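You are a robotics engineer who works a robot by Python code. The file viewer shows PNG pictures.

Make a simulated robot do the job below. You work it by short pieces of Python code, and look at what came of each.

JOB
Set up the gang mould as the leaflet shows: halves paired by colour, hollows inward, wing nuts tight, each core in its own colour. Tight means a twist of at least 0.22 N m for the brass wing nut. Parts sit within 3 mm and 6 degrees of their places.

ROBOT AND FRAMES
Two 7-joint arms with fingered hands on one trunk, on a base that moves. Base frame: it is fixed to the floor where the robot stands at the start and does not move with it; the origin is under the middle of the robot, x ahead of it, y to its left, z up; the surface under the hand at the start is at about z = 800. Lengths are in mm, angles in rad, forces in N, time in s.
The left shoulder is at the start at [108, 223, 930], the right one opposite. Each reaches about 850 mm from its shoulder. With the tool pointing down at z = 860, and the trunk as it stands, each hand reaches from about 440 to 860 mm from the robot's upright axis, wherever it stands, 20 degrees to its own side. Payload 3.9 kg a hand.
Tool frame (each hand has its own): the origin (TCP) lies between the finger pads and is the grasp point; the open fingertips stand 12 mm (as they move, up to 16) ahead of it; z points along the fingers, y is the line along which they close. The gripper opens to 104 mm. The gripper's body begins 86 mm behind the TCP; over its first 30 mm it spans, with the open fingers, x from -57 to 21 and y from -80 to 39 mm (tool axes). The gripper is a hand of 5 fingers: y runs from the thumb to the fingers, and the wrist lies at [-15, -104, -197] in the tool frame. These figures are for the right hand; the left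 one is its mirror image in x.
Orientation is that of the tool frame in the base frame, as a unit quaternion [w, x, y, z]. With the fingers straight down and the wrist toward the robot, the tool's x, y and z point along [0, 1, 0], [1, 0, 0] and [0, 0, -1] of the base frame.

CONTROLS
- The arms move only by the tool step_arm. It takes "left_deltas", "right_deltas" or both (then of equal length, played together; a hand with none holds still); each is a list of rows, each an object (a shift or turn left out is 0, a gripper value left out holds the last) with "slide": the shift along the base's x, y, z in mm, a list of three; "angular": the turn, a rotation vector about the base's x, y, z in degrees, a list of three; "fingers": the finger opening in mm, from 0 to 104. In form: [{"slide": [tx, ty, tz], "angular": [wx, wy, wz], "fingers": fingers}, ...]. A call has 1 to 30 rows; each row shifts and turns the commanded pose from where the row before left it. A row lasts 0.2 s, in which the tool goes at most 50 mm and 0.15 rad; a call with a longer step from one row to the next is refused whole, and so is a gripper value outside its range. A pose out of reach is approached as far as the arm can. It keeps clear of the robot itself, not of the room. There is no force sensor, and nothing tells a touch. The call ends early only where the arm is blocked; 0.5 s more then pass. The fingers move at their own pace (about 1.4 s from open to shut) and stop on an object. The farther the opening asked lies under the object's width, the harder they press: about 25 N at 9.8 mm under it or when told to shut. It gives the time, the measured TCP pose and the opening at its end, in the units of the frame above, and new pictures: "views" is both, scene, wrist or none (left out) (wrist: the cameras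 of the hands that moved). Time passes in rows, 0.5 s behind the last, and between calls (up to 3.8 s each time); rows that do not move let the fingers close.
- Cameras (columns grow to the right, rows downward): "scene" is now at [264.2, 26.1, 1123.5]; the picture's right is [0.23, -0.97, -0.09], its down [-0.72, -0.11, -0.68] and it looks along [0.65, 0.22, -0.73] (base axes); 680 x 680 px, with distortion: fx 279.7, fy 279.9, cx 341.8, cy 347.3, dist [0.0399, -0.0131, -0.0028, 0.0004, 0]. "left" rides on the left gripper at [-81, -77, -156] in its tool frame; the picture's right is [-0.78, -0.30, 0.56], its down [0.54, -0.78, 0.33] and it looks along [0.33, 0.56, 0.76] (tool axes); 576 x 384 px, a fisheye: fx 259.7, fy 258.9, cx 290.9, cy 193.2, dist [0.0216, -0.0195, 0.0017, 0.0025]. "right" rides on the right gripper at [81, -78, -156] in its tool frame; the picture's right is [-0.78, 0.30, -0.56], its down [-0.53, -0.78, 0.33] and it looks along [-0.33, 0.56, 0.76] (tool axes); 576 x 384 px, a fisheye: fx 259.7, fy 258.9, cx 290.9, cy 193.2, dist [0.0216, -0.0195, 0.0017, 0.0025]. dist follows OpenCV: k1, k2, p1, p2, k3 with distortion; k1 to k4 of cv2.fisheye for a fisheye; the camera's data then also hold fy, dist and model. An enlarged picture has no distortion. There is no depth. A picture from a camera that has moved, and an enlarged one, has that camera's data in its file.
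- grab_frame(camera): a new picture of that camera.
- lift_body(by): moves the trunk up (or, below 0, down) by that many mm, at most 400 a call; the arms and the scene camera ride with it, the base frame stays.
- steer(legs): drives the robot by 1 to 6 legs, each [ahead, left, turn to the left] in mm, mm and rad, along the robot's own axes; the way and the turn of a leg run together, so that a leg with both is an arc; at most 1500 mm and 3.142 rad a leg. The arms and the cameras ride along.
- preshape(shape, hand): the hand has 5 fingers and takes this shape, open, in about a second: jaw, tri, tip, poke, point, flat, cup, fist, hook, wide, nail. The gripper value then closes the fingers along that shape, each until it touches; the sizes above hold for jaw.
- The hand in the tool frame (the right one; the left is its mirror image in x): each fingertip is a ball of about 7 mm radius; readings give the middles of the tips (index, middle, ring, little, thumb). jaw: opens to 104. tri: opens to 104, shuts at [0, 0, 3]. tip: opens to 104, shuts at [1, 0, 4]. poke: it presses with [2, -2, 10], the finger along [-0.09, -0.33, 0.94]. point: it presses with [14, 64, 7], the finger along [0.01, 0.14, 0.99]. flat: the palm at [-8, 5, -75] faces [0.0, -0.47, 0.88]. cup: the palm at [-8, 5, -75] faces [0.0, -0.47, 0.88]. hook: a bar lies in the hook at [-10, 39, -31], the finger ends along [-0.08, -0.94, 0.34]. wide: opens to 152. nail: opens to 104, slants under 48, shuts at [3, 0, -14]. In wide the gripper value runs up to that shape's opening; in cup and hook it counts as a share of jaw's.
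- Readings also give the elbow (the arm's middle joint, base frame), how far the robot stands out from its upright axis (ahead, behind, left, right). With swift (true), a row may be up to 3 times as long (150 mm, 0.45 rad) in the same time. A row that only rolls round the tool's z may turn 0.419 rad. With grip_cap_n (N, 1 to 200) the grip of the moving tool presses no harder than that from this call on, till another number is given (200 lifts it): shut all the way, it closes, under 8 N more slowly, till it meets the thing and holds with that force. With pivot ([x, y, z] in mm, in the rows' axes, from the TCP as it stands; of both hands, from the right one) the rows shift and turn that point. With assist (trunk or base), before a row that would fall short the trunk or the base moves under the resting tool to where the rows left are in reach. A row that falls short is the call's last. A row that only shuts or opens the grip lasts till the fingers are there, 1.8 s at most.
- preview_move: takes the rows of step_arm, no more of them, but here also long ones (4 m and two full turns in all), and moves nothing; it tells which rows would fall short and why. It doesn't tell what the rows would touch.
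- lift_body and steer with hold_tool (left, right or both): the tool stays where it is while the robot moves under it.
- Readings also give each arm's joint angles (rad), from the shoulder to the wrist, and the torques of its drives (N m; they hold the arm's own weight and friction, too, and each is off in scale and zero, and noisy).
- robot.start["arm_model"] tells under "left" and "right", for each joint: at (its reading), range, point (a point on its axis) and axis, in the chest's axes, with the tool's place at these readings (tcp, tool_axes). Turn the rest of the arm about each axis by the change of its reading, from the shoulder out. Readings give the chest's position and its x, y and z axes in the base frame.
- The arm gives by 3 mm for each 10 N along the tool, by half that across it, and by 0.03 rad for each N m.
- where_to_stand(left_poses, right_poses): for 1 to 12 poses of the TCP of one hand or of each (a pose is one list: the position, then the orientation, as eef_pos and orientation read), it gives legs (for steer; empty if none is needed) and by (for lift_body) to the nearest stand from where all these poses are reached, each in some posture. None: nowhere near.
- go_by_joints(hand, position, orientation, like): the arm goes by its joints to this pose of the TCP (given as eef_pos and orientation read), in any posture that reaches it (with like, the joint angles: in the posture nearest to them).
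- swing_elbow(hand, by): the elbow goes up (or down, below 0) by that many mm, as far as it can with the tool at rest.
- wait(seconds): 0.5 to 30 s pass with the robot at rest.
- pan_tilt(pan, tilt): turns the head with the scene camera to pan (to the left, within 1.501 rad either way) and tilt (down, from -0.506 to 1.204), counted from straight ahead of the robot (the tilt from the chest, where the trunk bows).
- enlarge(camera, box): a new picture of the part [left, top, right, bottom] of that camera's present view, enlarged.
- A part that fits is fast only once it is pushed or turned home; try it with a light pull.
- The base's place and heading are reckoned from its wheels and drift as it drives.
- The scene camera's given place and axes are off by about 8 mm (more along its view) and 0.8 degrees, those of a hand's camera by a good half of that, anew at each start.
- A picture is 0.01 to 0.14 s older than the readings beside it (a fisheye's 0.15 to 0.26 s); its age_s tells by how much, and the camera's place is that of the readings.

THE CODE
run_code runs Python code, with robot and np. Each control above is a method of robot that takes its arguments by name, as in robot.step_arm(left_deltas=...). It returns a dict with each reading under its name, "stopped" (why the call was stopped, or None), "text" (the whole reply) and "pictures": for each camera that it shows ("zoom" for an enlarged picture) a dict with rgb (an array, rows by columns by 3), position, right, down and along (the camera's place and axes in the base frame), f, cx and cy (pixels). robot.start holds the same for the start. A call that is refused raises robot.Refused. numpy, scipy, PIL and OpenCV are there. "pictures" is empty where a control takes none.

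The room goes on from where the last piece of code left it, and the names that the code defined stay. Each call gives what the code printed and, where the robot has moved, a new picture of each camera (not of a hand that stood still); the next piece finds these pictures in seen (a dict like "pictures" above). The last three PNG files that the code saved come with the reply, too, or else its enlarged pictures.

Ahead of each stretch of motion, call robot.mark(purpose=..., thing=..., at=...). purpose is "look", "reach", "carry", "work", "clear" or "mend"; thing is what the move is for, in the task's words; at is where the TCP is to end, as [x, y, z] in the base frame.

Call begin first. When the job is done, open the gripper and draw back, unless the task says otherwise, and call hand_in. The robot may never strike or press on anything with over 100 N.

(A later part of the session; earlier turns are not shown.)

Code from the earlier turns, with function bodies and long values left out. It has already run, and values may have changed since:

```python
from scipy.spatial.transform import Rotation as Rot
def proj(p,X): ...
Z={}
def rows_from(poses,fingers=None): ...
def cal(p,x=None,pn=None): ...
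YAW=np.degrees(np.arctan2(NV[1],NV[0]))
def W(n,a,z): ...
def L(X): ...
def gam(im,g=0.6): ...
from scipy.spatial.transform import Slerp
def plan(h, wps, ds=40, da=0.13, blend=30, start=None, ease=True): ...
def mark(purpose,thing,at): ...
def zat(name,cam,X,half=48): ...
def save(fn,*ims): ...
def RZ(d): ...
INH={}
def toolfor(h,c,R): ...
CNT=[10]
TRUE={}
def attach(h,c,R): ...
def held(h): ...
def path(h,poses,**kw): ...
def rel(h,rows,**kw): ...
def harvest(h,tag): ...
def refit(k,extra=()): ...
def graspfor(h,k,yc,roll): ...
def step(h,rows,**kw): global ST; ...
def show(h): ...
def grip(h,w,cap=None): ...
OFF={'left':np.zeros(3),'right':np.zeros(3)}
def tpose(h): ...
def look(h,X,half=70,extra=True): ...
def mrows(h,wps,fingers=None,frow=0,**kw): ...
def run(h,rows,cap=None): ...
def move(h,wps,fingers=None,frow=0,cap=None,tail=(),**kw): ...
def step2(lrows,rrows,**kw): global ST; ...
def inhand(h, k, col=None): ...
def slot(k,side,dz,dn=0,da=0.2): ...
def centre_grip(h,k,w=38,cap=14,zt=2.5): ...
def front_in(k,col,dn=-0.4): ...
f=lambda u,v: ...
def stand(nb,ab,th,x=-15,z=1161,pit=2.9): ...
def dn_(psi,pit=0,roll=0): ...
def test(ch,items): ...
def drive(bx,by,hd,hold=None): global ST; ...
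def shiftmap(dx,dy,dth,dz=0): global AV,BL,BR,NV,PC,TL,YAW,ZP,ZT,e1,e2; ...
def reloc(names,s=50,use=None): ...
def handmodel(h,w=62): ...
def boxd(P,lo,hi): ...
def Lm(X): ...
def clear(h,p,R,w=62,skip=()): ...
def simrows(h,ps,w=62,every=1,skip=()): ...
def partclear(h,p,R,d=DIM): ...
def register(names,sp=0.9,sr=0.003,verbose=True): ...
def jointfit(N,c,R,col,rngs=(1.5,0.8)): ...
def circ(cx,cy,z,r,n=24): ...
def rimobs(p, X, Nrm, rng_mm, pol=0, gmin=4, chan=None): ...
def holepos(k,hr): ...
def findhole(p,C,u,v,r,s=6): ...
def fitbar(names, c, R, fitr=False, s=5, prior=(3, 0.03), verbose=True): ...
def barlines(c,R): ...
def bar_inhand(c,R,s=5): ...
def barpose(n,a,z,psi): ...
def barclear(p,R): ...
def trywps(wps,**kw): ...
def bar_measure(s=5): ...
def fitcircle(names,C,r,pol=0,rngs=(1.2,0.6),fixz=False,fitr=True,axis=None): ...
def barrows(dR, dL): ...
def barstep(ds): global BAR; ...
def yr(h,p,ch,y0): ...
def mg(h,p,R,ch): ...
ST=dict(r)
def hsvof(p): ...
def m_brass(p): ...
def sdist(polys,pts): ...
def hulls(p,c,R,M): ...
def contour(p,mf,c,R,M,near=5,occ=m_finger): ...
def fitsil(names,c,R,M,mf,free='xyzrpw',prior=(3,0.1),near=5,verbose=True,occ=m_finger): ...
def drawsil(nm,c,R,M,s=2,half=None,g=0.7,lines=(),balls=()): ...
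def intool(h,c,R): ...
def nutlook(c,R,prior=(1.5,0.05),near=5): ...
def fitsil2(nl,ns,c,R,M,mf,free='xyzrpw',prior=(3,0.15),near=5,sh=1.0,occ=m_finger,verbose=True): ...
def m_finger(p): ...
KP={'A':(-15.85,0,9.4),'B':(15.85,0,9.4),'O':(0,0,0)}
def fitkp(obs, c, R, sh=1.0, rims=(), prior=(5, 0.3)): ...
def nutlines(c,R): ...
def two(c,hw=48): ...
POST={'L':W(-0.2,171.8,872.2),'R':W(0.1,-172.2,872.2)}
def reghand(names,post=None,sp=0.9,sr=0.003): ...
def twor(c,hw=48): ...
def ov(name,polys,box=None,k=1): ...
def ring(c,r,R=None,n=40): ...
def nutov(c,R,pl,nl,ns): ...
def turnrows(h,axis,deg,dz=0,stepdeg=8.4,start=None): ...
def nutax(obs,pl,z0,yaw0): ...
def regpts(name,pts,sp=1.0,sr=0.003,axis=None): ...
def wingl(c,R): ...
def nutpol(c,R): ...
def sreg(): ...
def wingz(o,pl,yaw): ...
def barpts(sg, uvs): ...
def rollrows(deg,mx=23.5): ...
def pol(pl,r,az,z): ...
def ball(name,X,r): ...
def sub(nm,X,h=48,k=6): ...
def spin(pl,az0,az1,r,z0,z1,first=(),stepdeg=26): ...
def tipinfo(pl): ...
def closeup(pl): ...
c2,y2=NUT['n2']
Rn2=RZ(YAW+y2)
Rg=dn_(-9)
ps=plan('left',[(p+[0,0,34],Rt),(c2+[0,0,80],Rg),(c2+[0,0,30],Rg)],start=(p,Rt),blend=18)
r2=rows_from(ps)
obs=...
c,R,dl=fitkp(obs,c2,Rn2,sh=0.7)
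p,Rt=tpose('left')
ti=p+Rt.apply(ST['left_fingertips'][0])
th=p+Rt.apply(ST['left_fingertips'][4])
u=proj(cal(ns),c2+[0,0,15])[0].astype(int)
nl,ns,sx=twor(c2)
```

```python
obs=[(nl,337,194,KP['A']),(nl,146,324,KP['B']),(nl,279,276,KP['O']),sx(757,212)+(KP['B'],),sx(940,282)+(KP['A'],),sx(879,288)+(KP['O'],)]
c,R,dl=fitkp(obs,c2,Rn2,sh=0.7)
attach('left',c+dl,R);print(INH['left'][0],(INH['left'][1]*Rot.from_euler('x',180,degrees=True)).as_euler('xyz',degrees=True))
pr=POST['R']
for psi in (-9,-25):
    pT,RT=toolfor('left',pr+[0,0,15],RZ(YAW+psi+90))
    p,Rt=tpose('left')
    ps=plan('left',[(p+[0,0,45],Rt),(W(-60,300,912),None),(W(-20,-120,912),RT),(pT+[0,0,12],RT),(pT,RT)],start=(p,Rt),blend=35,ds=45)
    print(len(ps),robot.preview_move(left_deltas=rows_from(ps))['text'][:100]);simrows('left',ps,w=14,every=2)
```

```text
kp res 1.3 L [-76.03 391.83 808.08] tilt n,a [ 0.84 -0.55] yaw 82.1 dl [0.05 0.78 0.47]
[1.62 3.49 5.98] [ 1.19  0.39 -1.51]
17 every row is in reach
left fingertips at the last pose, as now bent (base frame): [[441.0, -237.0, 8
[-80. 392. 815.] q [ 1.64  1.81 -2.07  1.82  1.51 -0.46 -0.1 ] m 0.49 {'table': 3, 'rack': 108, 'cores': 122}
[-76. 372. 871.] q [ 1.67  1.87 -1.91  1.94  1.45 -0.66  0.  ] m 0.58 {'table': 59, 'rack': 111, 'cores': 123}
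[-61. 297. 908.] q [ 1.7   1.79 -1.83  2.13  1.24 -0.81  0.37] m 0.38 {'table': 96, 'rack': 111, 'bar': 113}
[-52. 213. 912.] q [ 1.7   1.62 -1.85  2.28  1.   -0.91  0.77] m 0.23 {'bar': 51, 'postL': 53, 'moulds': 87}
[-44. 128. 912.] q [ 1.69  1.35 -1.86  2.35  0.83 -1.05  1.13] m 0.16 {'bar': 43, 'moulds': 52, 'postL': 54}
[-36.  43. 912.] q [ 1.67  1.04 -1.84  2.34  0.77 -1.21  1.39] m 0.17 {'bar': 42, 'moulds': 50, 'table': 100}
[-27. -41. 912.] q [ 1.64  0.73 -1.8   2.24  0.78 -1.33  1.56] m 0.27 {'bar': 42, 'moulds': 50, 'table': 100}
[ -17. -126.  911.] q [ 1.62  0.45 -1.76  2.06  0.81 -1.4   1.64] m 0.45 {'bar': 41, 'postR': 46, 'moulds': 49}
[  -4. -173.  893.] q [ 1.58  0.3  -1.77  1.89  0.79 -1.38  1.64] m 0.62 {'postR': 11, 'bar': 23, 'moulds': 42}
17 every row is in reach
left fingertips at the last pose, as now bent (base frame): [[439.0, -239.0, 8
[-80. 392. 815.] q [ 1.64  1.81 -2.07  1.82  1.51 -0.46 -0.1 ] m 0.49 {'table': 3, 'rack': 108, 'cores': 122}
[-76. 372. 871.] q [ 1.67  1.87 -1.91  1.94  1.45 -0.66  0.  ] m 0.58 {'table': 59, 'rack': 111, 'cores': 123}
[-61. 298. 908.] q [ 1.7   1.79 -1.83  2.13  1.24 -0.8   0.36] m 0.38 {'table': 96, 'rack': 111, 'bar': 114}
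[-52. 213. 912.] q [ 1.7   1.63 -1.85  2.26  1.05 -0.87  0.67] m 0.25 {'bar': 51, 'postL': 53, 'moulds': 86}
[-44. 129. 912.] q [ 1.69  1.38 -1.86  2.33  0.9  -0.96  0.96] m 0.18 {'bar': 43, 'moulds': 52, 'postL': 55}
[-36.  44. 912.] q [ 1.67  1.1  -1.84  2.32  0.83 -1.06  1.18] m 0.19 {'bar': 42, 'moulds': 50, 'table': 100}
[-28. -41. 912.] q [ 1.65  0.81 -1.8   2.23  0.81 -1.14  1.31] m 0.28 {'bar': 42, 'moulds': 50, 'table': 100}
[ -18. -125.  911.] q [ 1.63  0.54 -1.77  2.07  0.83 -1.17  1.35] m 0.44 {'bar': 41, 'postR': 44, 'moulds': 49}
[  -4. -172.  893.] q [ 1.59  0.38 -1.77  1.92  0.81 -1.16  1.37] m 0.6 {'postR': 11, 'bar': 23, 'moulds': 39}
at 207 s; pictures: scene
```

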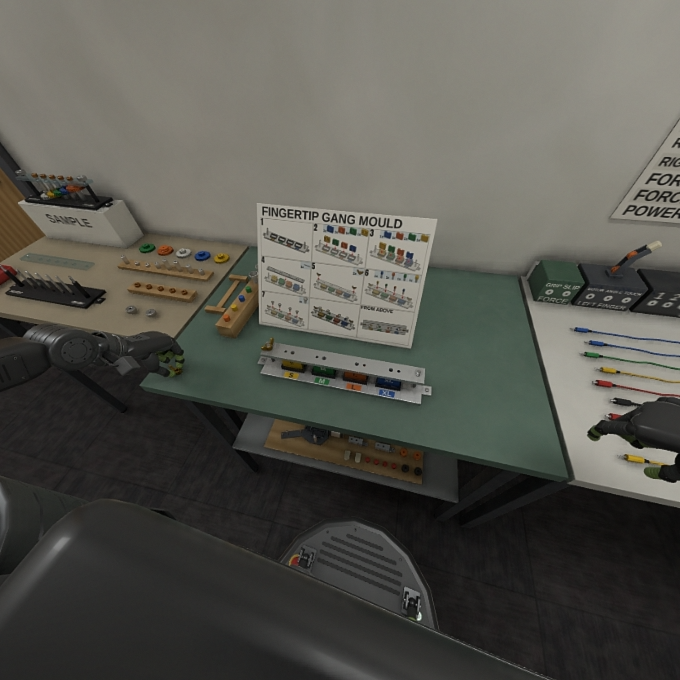

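```python
INH['left']=(np.array([0.8,1.0,3.0]),Rot.from_euler('z',-1.5,degrees=True)*Rot.from_euler('x',180,degrees=True))
print(L(Z[ns]['position']))
psi=-72
RT=dn_(psi);pT=pr+[0,0,15.5]-RT.apply(INH['left'][0])
p,Rt=tpose('left')
ps=plan('left',[(p+[0,0,40],Rt),(W(-60,300,912),dn_(-15)),(W(-20,-110,912),RT),(pT+[0,0,14],RT),(pT,RT)],start=(p,Rt),blend=35,ds=45)
print(len(ps),robot.preview_move(left_deltas=rows_from(ps))['text'][:100]);simrows('left',ps+turnrows('left',pr,-120,start=(pT-[0,0,15],RT))[1],w=14,every=2)
```

```text
[-358.82  -93.68 1357.4 ]
17 every row is in reach
left fingertips at the last pose, as now bent (base frame): [[433.0, -243.0, 8
[-80. 392. 815.] q [ 1.64  1.81 -2.07  1.82  1.51 -0.46 -0.1 ] m 0.49 {'table': 3, 'rack': 108, 'cores': 122}
[-75. 369. 869.] q [ 1.67  1.86 -1.92  1.93  1.47 -0.65 -0.03] m 0.58 {'table': 57, 'rack': 109, 'cores': 121}
[-60. 296. 908.] q [ 1.7   1.79 -1.83  2.1   1.36 -0.79  0.18] m 0.42 {'table': 97, 'bar': 111, 'rack': 111}
[-51. 212. 912.] q [ 1.7   1.63 -1.84  2.18  1.32 -0.79  0.23] m 0.33 {'bar': 49, 'postL': 51, 'moulds': 83}
[-43. 127. 912.] q [ 1.7   1.41 -1.84  2.21  1.29 -0.78  0.29] m 0.3 {'bar': 43, 'moulds': 52, 'postL': 60}
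[-35.  42. 912.] q [ 1.69  1.16 -1.83  2.17  1.3  -0.76  0.3 ] m 0.35 {'bar': 42, 'moulds': 51, 'table': 100}
[-27. -42. 912.] q [ 1.67  0.89 -1.81  2.05  1.38 -0.74  0.22] m 0.46 {'bar': 42, 'moulds': 50, 'table': 100}
[ -15. -126.  910.] q [ 1.65  0.62 -1.78  1.86  1.48 -0.74  0.1 ] m 0.65 {'postR': 38, 'bar': 40, 'moulds': 48}
[  -1. -171.  891.] q [ 1.61  0.47 -1.79  1.73  1.45 -0.71  0.13] m 0.78 {'postR': 10, 'bar': 21, 'moulds': 33}
[  -1. -171.  876.] q [ 1.57  0.46 -1.78  1.66  1.61 -0.7  -0.16] m 0.78 {'postR': 1, 'bar': 6, 'moulds': 21}
[  -1. -171.  876.] q [ 1.52  0.42 -1.7   1.53  1.86 -0.85 -0.65] m 0.83 {'postR': 1, 'bar': 6, 'moulds': 20}
[  -0. -171.  876.] q [ 1.47  0.36 -1.63  1.38  2.   -1.05 -1.03] m 0.76 {'postR': 0, 'bar': 6, 'moulds': 21}
[   0. -171.  876.] q [ 1.46  0.27 -1.59  1.21  2.08 -1.26 -1.34] m 0.67 {'postR': 0, 'bar': 6, 'moulds': 22}
[   0. -171.  876.] q [ 1.46  0.16 -1.58  1.05  2.11 -1.46 -1.61] m 0.54 {'postR': 0, 'bar': 6, 'moulds': 24}
[   1. -171.  876.] q [ 1.47  0.05 -1.6   0.88  2.1  -1.65 -1.88] m 0.36 {'postR': 0, 'bar': 6, 'moulds': 27}
[   1. -171.  876.] q [ 1.48 -0.07 -1.63  0.74  2.05 -1.81 -2.15] m 0.2 {'postR': 1, 'bar': 6, 'moulds': 30}
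[   1. -172.  876.] q [ 1.5  -0.17 -1.68  0.63  1.99 -1.92 -2.43] m 0.08 {'postR': 0, 'bar': 6, 'moulds': 29}
at 207 s; pictures: scene
```

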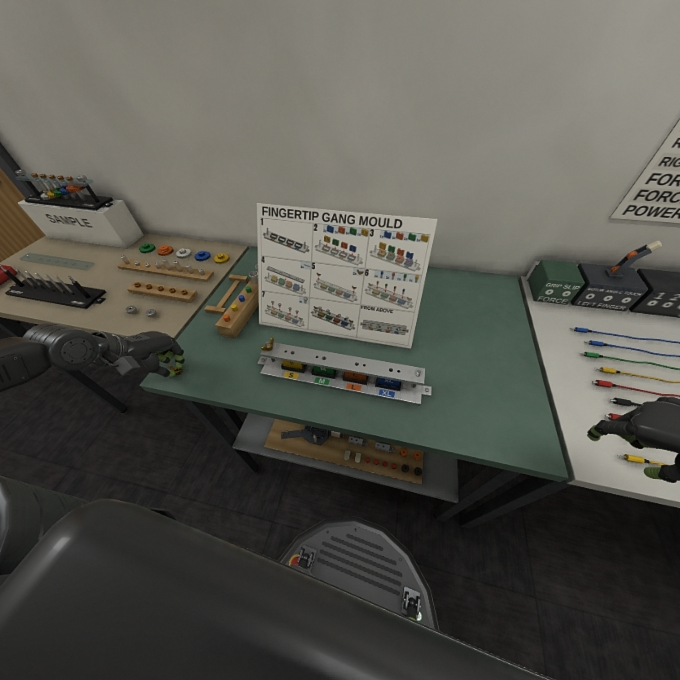

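```python
TRUE.pop('left',None);OFF['left']=np.array([0.5,0.5,-0.5])
p,Rt=tpose('left')
ps=plan('left',[(p+[0,0,40],Rt),(W(-60,300,912),dn_(-15)),(W(-20,-110,912),RT),(pT+[0,0,14],RT),(pT,RT)],start=(p,Rt),blend=35,ds=45)
mark('carry','wing nut',pT-[0,0,14]);run('left',rows_from(ps)+[{'slide':[0,0,0]}])
nl,ns,sx=twor(pr+[0,0,12]);print(L(tpose('left')[0]),OFF['left'])
```

```text
left t 212.1 L [  -3.71 -171.75  889.5 ] read-cmd [-2.24  0.65 -1.7 ] [-0.11 -0.01 -0.06] w 6.8 [-0.3, 8.7, 2.7] [-1.3, -6.4, 2.4] q [ 1.61  0.48 -1.78  1.75  1.44 -0.72  0.15] chest [-23.2, -102.9, 1159.8] 
  reghand pts 2 holes 4 [ 0.56  0.17 -0.1   0.39 -0.08  0.09] med 0.04
  reg scene pts 23 edges 73 corr [ 0.26 -0.75  0.54 -0.15 -0.05  0.17] med 0.17
[  -4.05 -171.95  889.24] [-2.61  0.51 -1.96]
at 212 s; pictures: scene, left, n72.png
```

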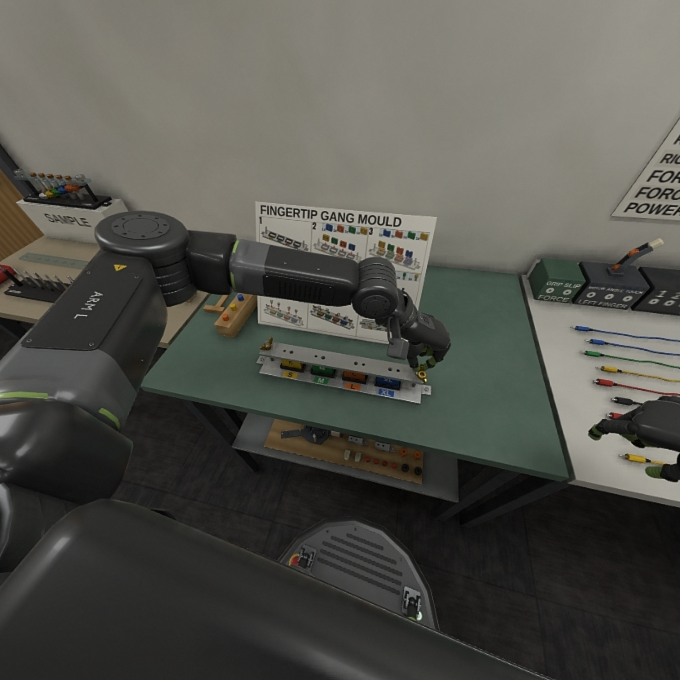

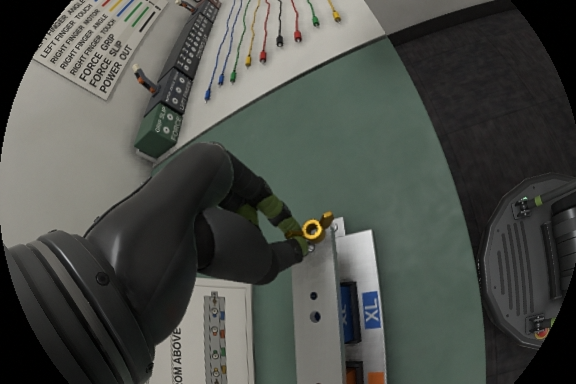

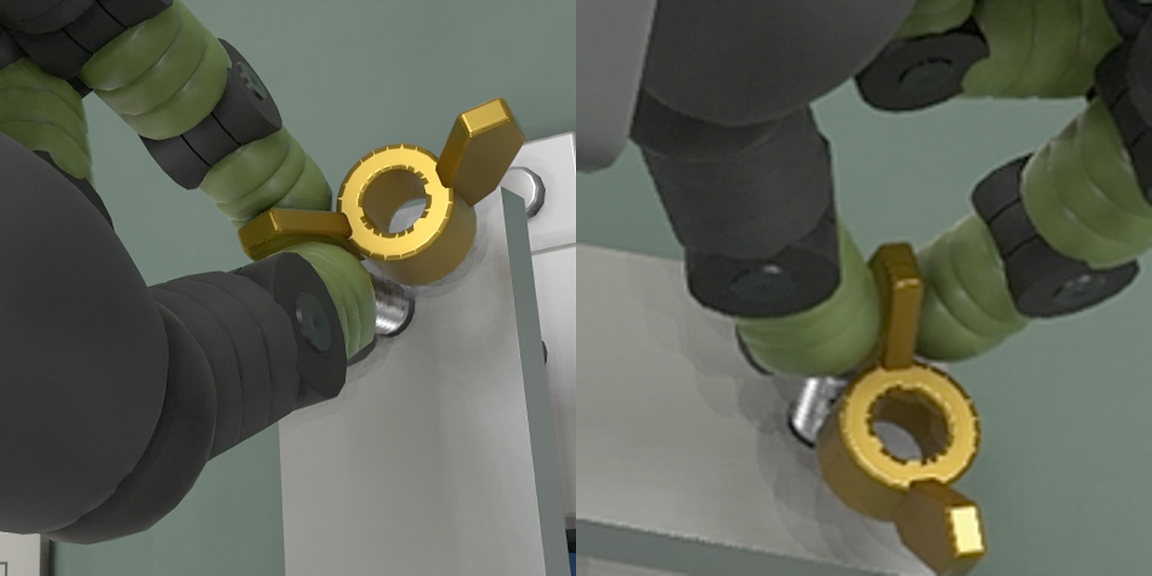

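```python
obs=[(nl,485,117,KP['A']),(nl,258,230,KP['B']),(nl,392,198,KP['O']),sx(897,262)+(KP['B'],),sx(965,528)+(KP['A'],),sx(909,424)+(KP['O'],)]
c,R,dl=fitkp(obs,pr+[-12,-4,14],RZ(YAW+18),sh=0.7,prior=(10,1.0))
p,Rt=tpose('left');attach('left',c+dl,R);print(INH['left'][0],(INH['left'][1]*Rot.from_euler('x',180,degrees=True)).as_euler('xyz',degrees=True))
ti=p+Rt.apply(ST['left_fingertips'][0]);th=p+Rt.apply(ST['left_fingertips'][4])
print('tips in nut frame',R.inv().apply(ti-c-dl),R.inv().apply(th-c-dl), 'bottom',L(c-R.apply([0,0,10])))
zat('l72b','left',c,30);zat('s72b','scene',c,20)
pp=[(ring(pr,4),(255,0,0)),(ring(pr-[0,0,13.6],4),(255,0,0))]
save('v.png',ov('l72b',nutpol(c+dl,R)+pp+[(ball('l72b',ti,7),(255,0,0)),(ball('l72b',th,7),(255,0,0))]),ov('s72b',nutpol(c,R)+pp+[(ball('s72b',ti,7),(255,0,0)),(ball('s72b',th,7),(255,0,0))]))
```

```text
kp res 0.5 L [ -17.29 -178.12  884.44] tilt n,a [-13.06  -3.59] yaw 19.4 dl [ 0.13 -0.83  0.22]
[-14.5    2.62   4.6 ] [-0.8  13.68 -1.38]
tips in nut frame [14.1  -6.39 -1.57] [13.55  8.72 -0.91] bottom [ -15.01 -177.49  874.72]
at 212 s; pictures: v.png
```

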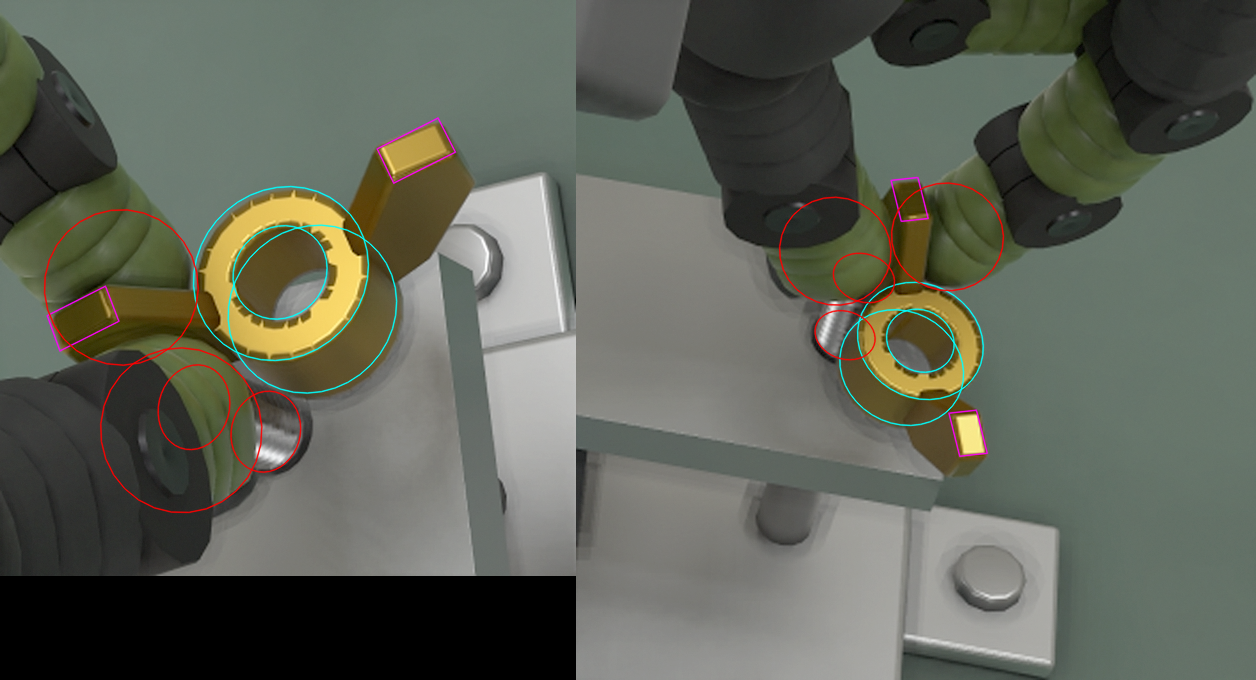

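```python
Rup=RZ(YAW+19.4);pT,RT=toolfor('left',pr+[0,0,14.5],Rup)
p,Rt=tpose('left')
Rm=Slerp([0,1],Rot.concatenate([R,Rup]))(0.45)
w1=toolfor('left',W(-15,-177,888.5),Rm);w2=toolfor('left',W(-3,-173,888),Rup)
ps=plan('left',[w1,w2,(pT,RT)],start=(p,Rt),blend=4,ds=8,da=0.07)
simrows('left',ps,w=7)
mark('carry','wing nut',pT-[0,0,12]);run('left',rows_from(ps)+[{'slide':[0,0,0]}])
nl,ns,sx=twor(pr+[0,0,12]);print(L(tpose('left')[0]),OFF['left'])
```

```text
[  -4. -172.  889.] q [ 1.61  0.48 -1.78  1.75  1.44 -0.71  0.14] m 0.77 {'postR': 7, 'bar': 19, 'moulds': 34}
[  -3. -171.  890.] q [ 1.6   0.48 -1.77  1.72  1.5  -0.72  0.09] m 0.79 {'postR': 8, 'bar': 20, 'moulds': 34}
[  -1. -170.  891.] q [ 1.58  0.49 -1.74  1.67  1.63 -0.74 -0.01] m 0.82 {'postR': 9, 'bar': 21, 'moulds': 35}
[   4. -168.  890.] q [ 1.55  0.48 -1.71  1.6   1.74 -0.77 -0.11] m 0.86 {'postR': 8, 'bar': 20, 'moulds': 33}
[  11. -166.  889.] q [ 1.52  0.47 -1.67  1.52  1.85 -0.82 -0.2 ] m 0.87 {'postR': 9, 'bar': 19, 'moulds': 31}
[  14. -165.  888.] q [ 1.51  0.47 -1.67  1.51  1.85 -0.82 -0.21] m 0.87 {'postR': 10, 'bar': 18, 'moulds': 30}
left t 213.8 L [  17.7  -163.48  889.  ] read-cmd [ 1.56  1.43 -0.72] [-0.29 -0.15 -0.15] w 5.9 [-0.3, 8.7, 2.7] [-1.3, -6.4, 2.4] q [ 1.52  0.48 -1.67  1.51  1.86 -0.82 -0.22] chest [-23.0, -102.9, 1159.4] 
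  reghand pts 1 holes 4 [ 0.55  1.04  0.3   1.33 -0.49 -0.61] med 0.06
  reg scene pts 23 edges 113 corr [ 0.11 -0.68  0.59 -0.16 -0.05  0.16] med 0.14
[  16.   -163.7   889.21] [-0.16  1.46 -0.51]
at 214 s; pictures: scene, left, n73.png
```

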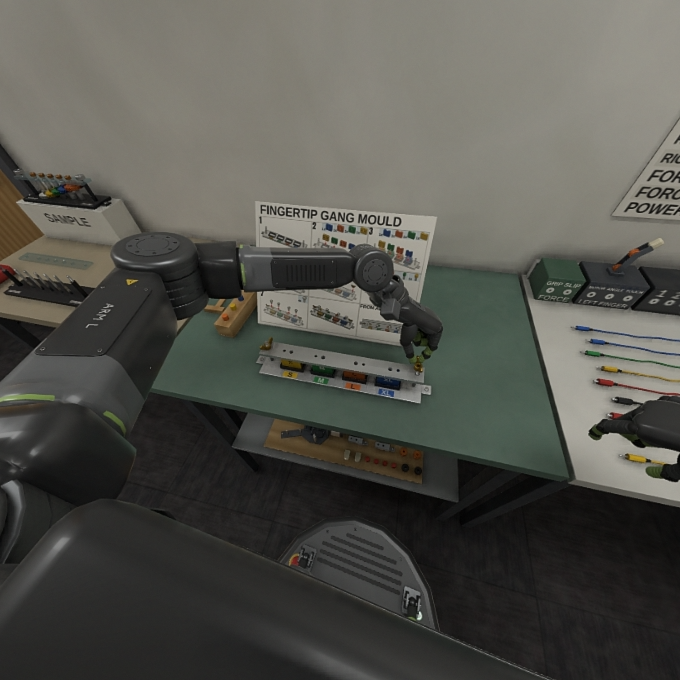

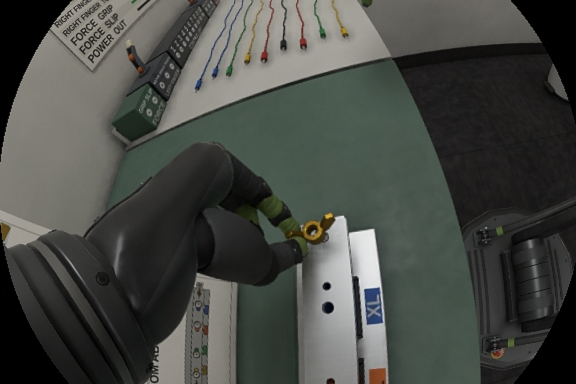

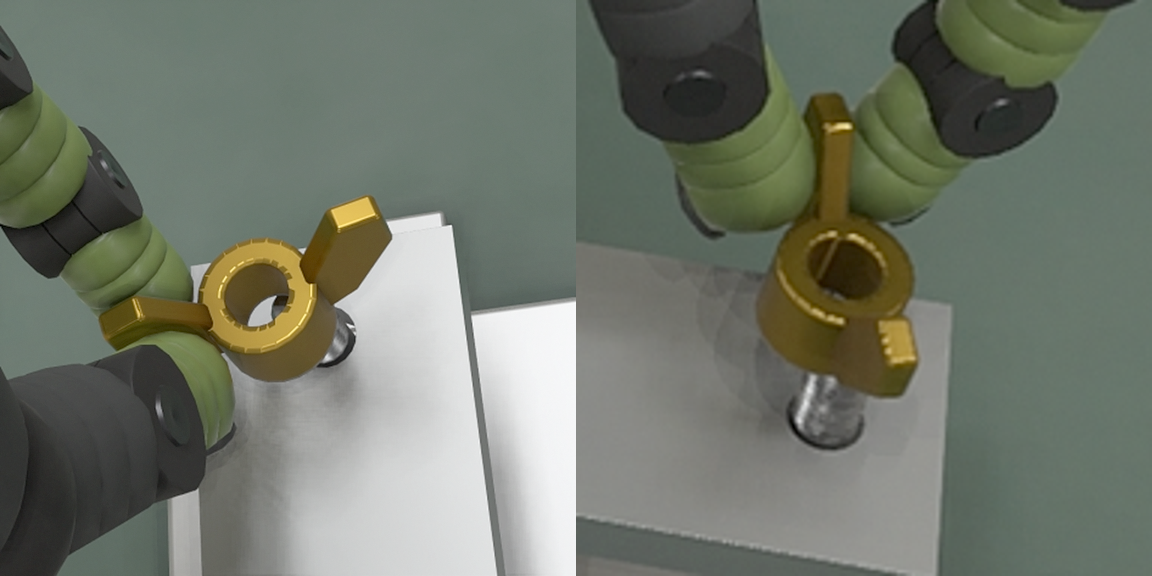

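```python
obs=[(nl,352,214,KP['A']),(nl,120,318,KP['B']),(nl,255,293,KP['O']),sx(828,112)+(KP['B'],),sx(899,343)+(KP['A'],),sx(846,265)+(KP['O'],)]
c,R,dl=fitkp(obs,pr+[0,0,14],RZ(YAW+18),sh=0.7,prior=(10,1.0))
p,Rt=tpose('left');attach('left',c+dl,R);print(INH['left'][0],(INH['left'][1]*Rot.from_euler('x',180,degrees=True)).as_euler('xyz',degrees=True))
print('bottom',L(c-R.apply([0,0,10])),'post',L(pr))
def view2(c,R,dl,pr,h=26):
    t=CNT[0];zat(f'l{t}b','left',pr+[0,0,5],h);zat(f's{t}b','scene',pr+[0,0,5],16)
    pp=[(ring(pr,3),(255,0,0)),(ring(pr-[0,0,13.6],4),(255,0,0))]
    save('v.png',ov(f'l{t}b',nutpol(c+dl,R)+pp),ov(f's{t}b',nutpol(c,R)+pp,(120,100,560,580),1),gam(Z[f'l{t}b']['rgb'],0.7))
view2(c,R,dl,pr)
```

```text
kp res 1.6 L [   1.93 -169.64  885.22] tilt n,a [-2.99 -1.29] yaw 18.2 dl [-0.23 -0.33 -0.07]
[-14.11   1.64   7.59] [-0.1  16.86 -0.32]
bottom [   2.45 -169.41  875.23] post [   0.1 -172.2  872.2]
at 214 s; pictures: v.png
```

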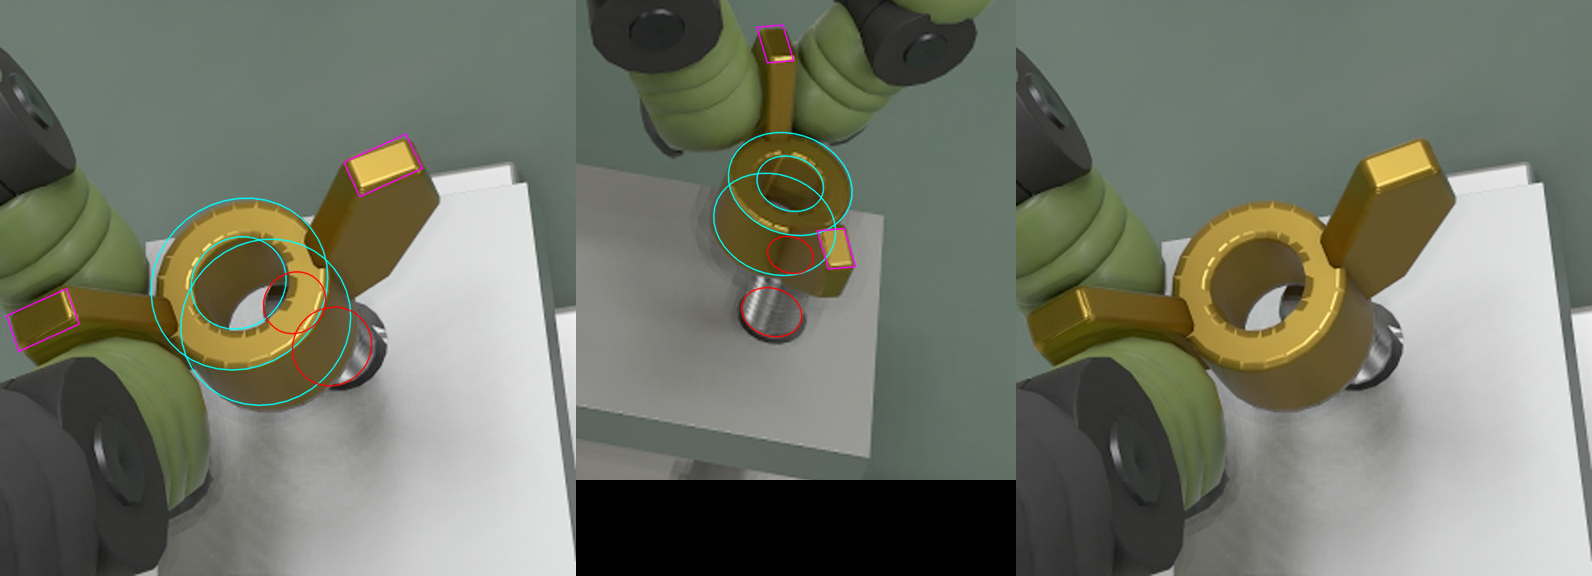

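```python
Rup=RZ(YAW+18.2);tgt=pr+[0,0,12.0]+dl
pT,RT=toolfor('left',tgt,Rup);p,Rt=tpose('left')
ps=plan('left',[(pT,RT)],start=(p,Rt),ds=3,da=0.04,ease=False)
run('left',rows_from(ps)+[{'slide':[0,0,0]}])
nl,ns,sx=twor(pr+[0,0,12]);print(L(tpose('left')[0]),OFF['left'])
```

```text
left t 214.9 L [  15.96 -166.68  886.5 ] read-cmd [ 1.35  0.74 -1.31] [ 0.04  0.03 -0.09] w 5.9 [-0.3, 8.7, 2.7] [-1.3, -6.4, 2.4] q [ 1.49  0.47 -1.65  1.47  1.92 -0.86 -0.26] chest [-22.9, -103.0, 1159.4] 
  reghand pts 1 holes 4 [ 0.71  1.06  0.47  1.53 -1.07 -0.99] med 0.08
  reg scene pts 24 edges 112 corr [ 0.12 -0.65  0.61 -0.14 -0.05  0.16] med 0.14
[  13.89 -167.24  887.34] [-0.78  0.48 -0.46]
at 215 s; pictures: scene, left, n74.png
```

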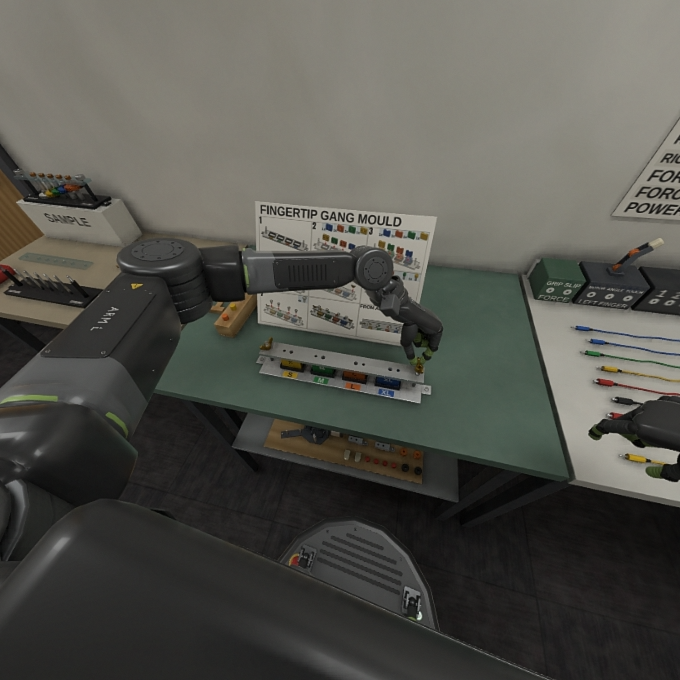

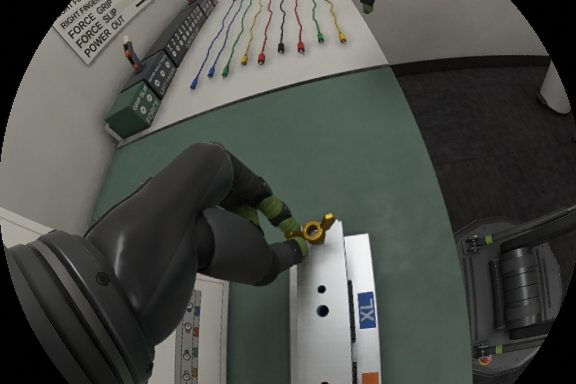

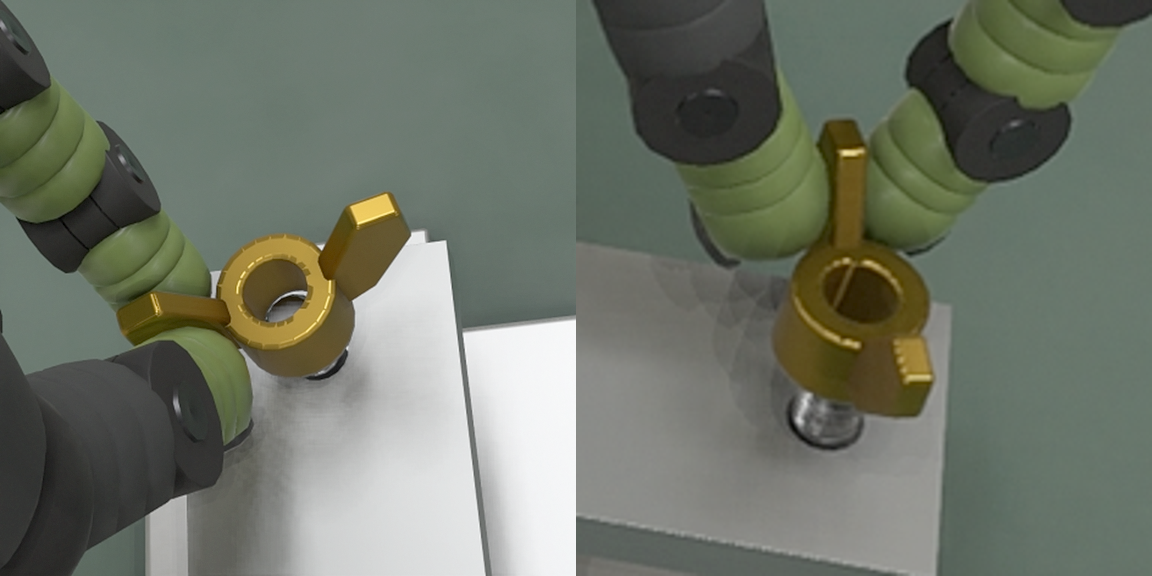

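```python
obs=[(nl,371,210,KP['A']),(nl,139,314,KP['B']),(nl,275,289,KP['O']),sx(843,138)+(KP['B'],),sx(914,360)+(KP['A'],),sx(861,290)+(KP['O'],)]
c,R,dl=fitkp(obs,pr+[0,0,12],RZ(YAW+18),sh=0.7,prior=(10,1.0))
p,Rt=tpose('left');attach('left',c+dl,R);print(INH['left'][0],(INH['left'][1]*Rot.from_euler('x',180,degrees=True)).as_euler('xyz',degrees=True))
print('bottom',L(c-R.apply([0,0,10])),'post',L(pr))
view2(c,R,dl,pr,20)
```

```text
kp res 2.0 L [  -0.58 -171.74  884.13] tilt n,a [ 1.02 -0.69] yaw 17.5 dl [-0.26 -0.04 -0.15]
[-13.76  -0.16   7.72] [ 0.73 16.21  0.39]
bottom [  -0.76 -171.62  874.13] post [   0.1 -172.2  872.2]
at 215 s; pictures: v.png
```

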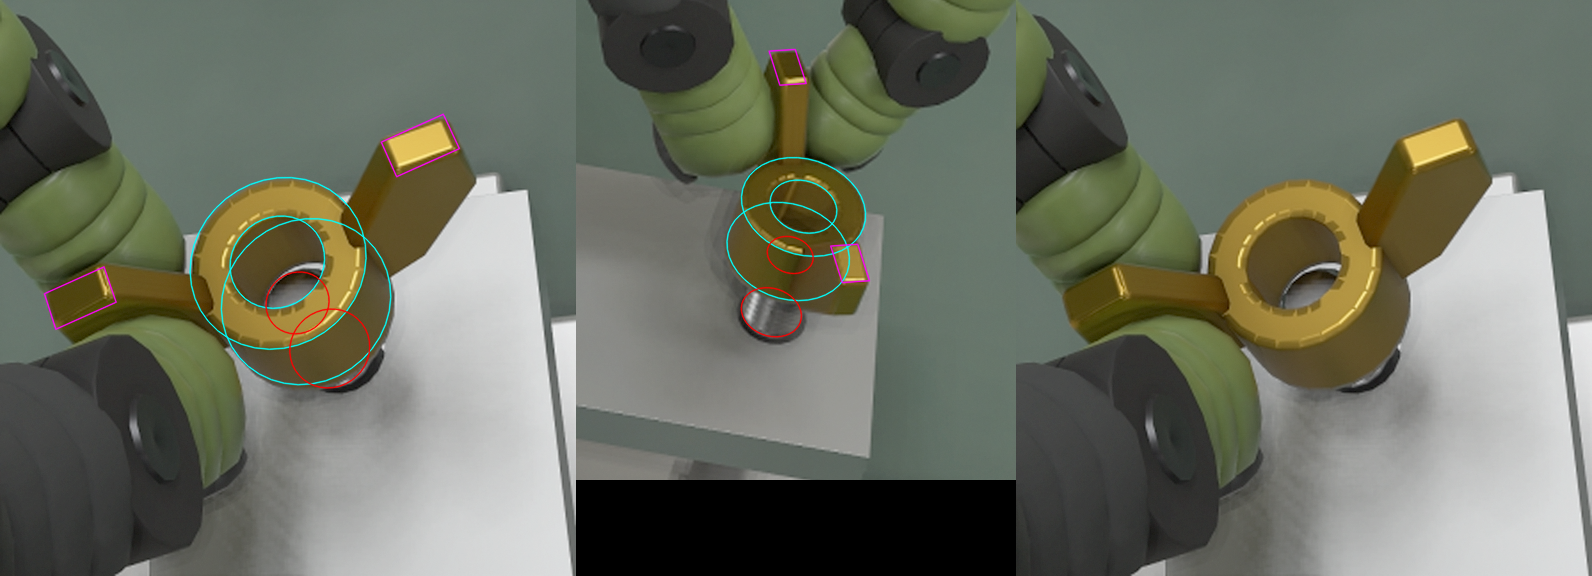

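```python
rel('left',[(0.5,-0.5,-1.0),(0,0,-2),(0,0,-2),(0,0,0)])
nl,ns,sx=twor(pr+[0,0,12]);print(L(tpose('left')[0]),OFF['left'])
```

```text
left t 215.8 L [  16.76 -166.66  882.1 ] read-cmd [ 1.73  1.2  -0.71] [ 0.04  0.03 -0.09] w 5.9 [-0.3, 8.7, 2.7] [-1.3, -6.4, 2.4] q [ 1.48  0.46 -1.64  1.46  1.91 -0.86 -0.27] chest [-22.9, -103.0, 1159.4] 
  reghand pts 1 holes 4 [ 0.29  0.59  0.47  2.64 -0.17 -2.29] med 0.05
  reg scene pts 25 edges 111 corr [ 0.18 -0.67  0.54 -0.15 -0.07  0.2 ] med 0.13
[  13.53 -165.72  883.26] [-1.33  2.61  0.45]
at 216 s; pictures: scene, left, n75.png
```

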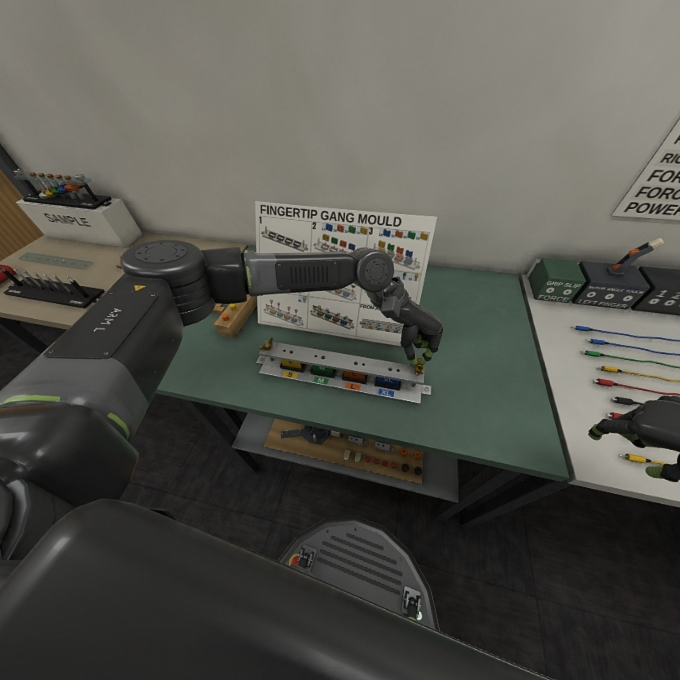

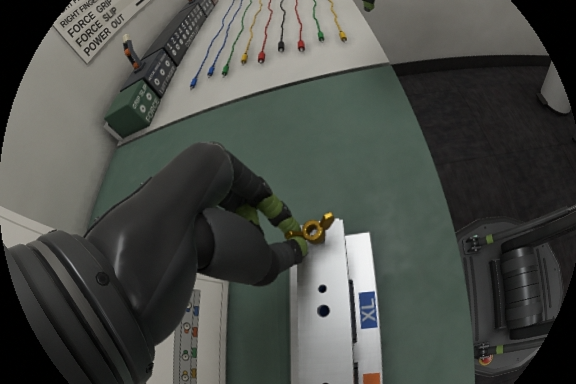

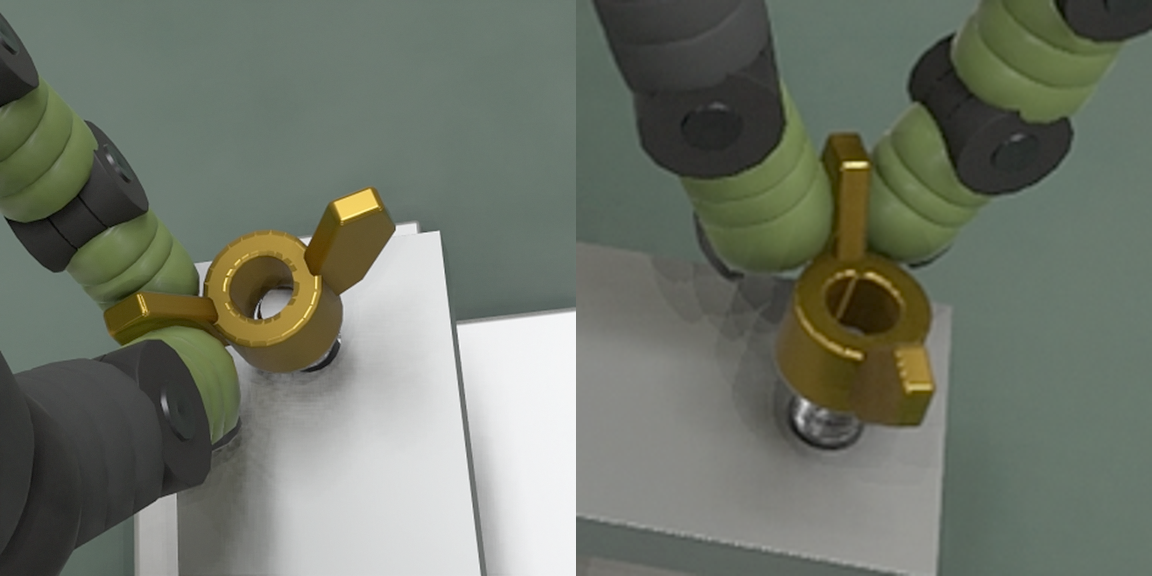

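```python
obs=[(nl,355,205,KP['A']),(nl,125,314,KP['B']),(nl,261,284,KP['O']),sx(846,151)+(KP['B'],),sx(915,371)+(KP['A'],),sx(863,301)+(KP['O'],)]
c,R,dl=fitkp(obs,pr+[0,0,8],RZ(YAW+18),sh=0.7,prior=(10,1.0))
print('bottom',L(c-R.apply([0,0,10])),'post',L(pr))
view2(c,R,dl,pr,20)
```

```text
kp res 2.4 L [   0.65 -172.66  880.33] tilt n,a [1.59 0.23] yaw 17.8 dl [ 0.08 -0.08  0.1 ]
bottom [   0.37 -172.7   870.34] post [   0.1 -172.2  872.2]
at 216 s; pictures: v.png
```

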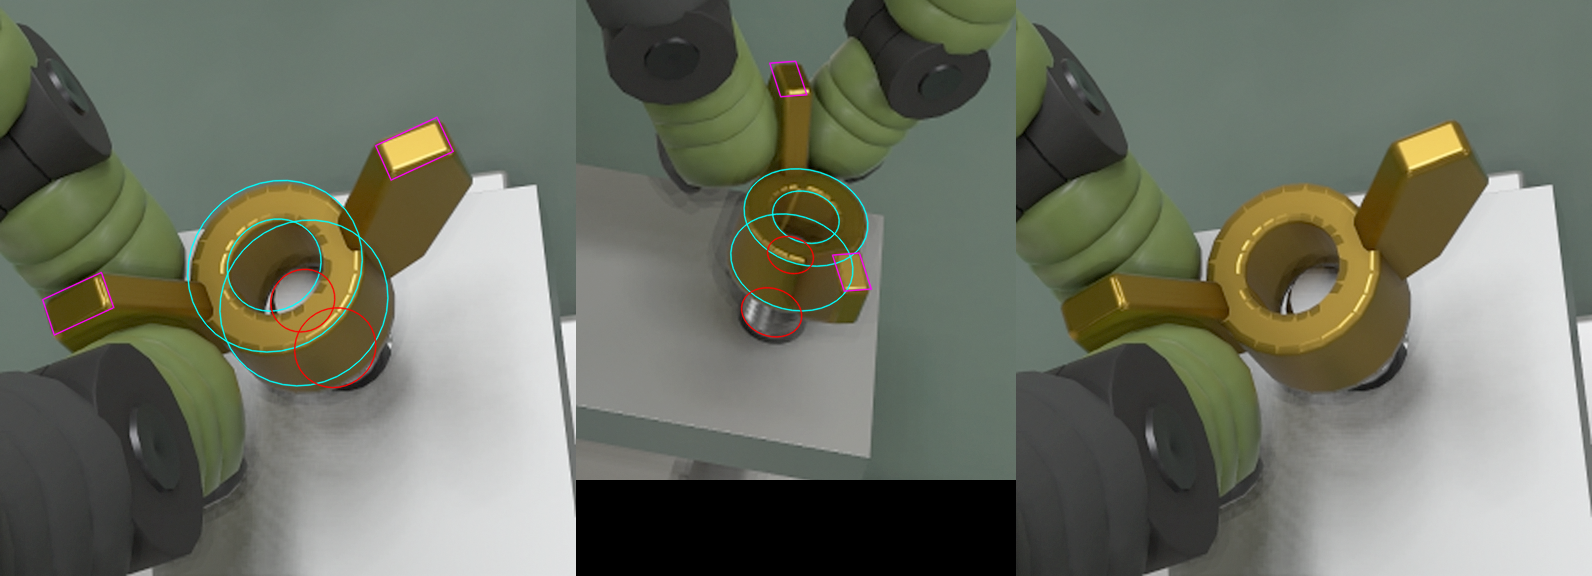

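```python
rel('left',[(-0.3,0.3,-2.0),(0,0,-2),(0,0,-2),(0,0,-1.7),(0,0,0)])
nl,ns,sx=twor(pr+[0,0,8]);print(L(tpose('left')[0]),OFF['left'])
```

```text
left t 216.9 L [  15.71 -165.    875.7 ] read-cmd [1.18 2.66 0.59] [ 0.04  0.03 -0.09] w 5.9 [-0.3, 8.7, 2.7] [-1.3, -6.4, 2.4] q [ 1.47  0.46 -1.65  1.46  1.91 -0.85 -0.27] chest [-23.1, -102.8, 1159.4] 
  reghand pts 1 holes 4 [ 0.05  0.67  0.12  1.41 -0.11 -0.66] med 0.06
  reg scene pts 26 edges 113 corr [ 0.15 -0.73  0.58 -0.16 -0.04  0.16] med 0.13
[  14.06 -164.76  875.83] [-0.41  3.14  0.73]
at 217 s; pictures: scene, left, n76.png
```

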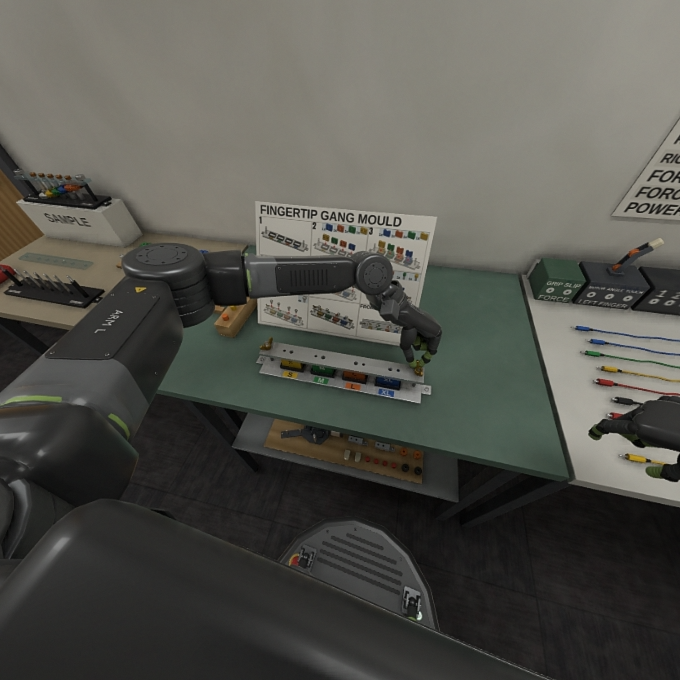

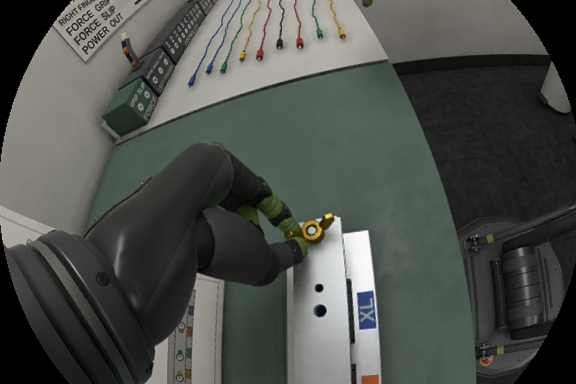

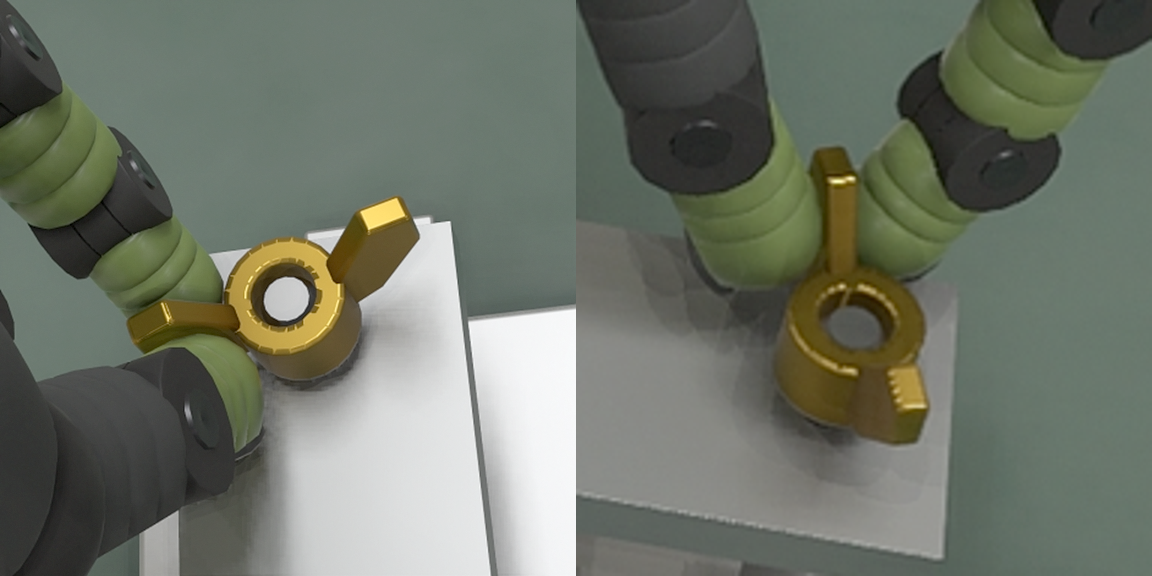

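```python
p,Rt=tpose('left')
r2,ps=turnrows('left',pr,-70,-0.3,start=(p+[0,0,-1.2],Rt))
simrows('left',ps,w=7,every=3)
mark('work','wing nut',ps[-1][0])
run('left',[{'slide':[0,0,-1.2]}]+r2+[{'slide':[0,0,0]}]);print(ST['left_joint torques'])
nl,ns,sx=two(pr+[0,0,4]);sreg()
```

```text
[  14. -165.  875.] q [ 1.47  0.46 -1.64  1.45  1.91 -0.85 -0.28] m 0.86 {'postR': 4, 'bar': 5, 'moulds': 18}
[  16. -171.  875.] q [ 1.43  0.29 -1.55  1.14  2.08 -1.18 -0.8 ] m 0.69 {'postR': 3, 'bar': 5, 'moulds': 22}
[  15. -177.  874.] q [ 1.44  0.07 -1.54  0.8   2.12 -1.52 -1.22] m 0.47 {'postR': 3, 'bar': 4, 'moulds': 27}
[  12. -183.  874.] q [ 1.46 -0.23 -1.6   0.34  2.08 -1.83 -1.69] m 0.17 {'postR': 5, 'bar': 5, 'moulds': 34}
left t 219.6 L [  15.59 -184.43  871.5 ] read-cmd [ 3.03  0.95 -2.11] [ 0.06  0.03 -0.19] w 3.8 [-0.8, 5.9, 2.9] [-0.1, -6.3, 2.6] q [ 1.44 -0.23 -1.55  0.32  2.02 -1.84 -1.7 ] chest [-22.1, -105.0, 1160.7] 
[19.35, -2.82, 3.89, 2.19, 1.0, -0.54, 0.06]
  reg scene pts 20 edges 98 corr [ 0.15 -0.8   0.6  -0.13 -0.02  0.08] med 0.12
at 220 s; pictures: scene, left, n77.png
```

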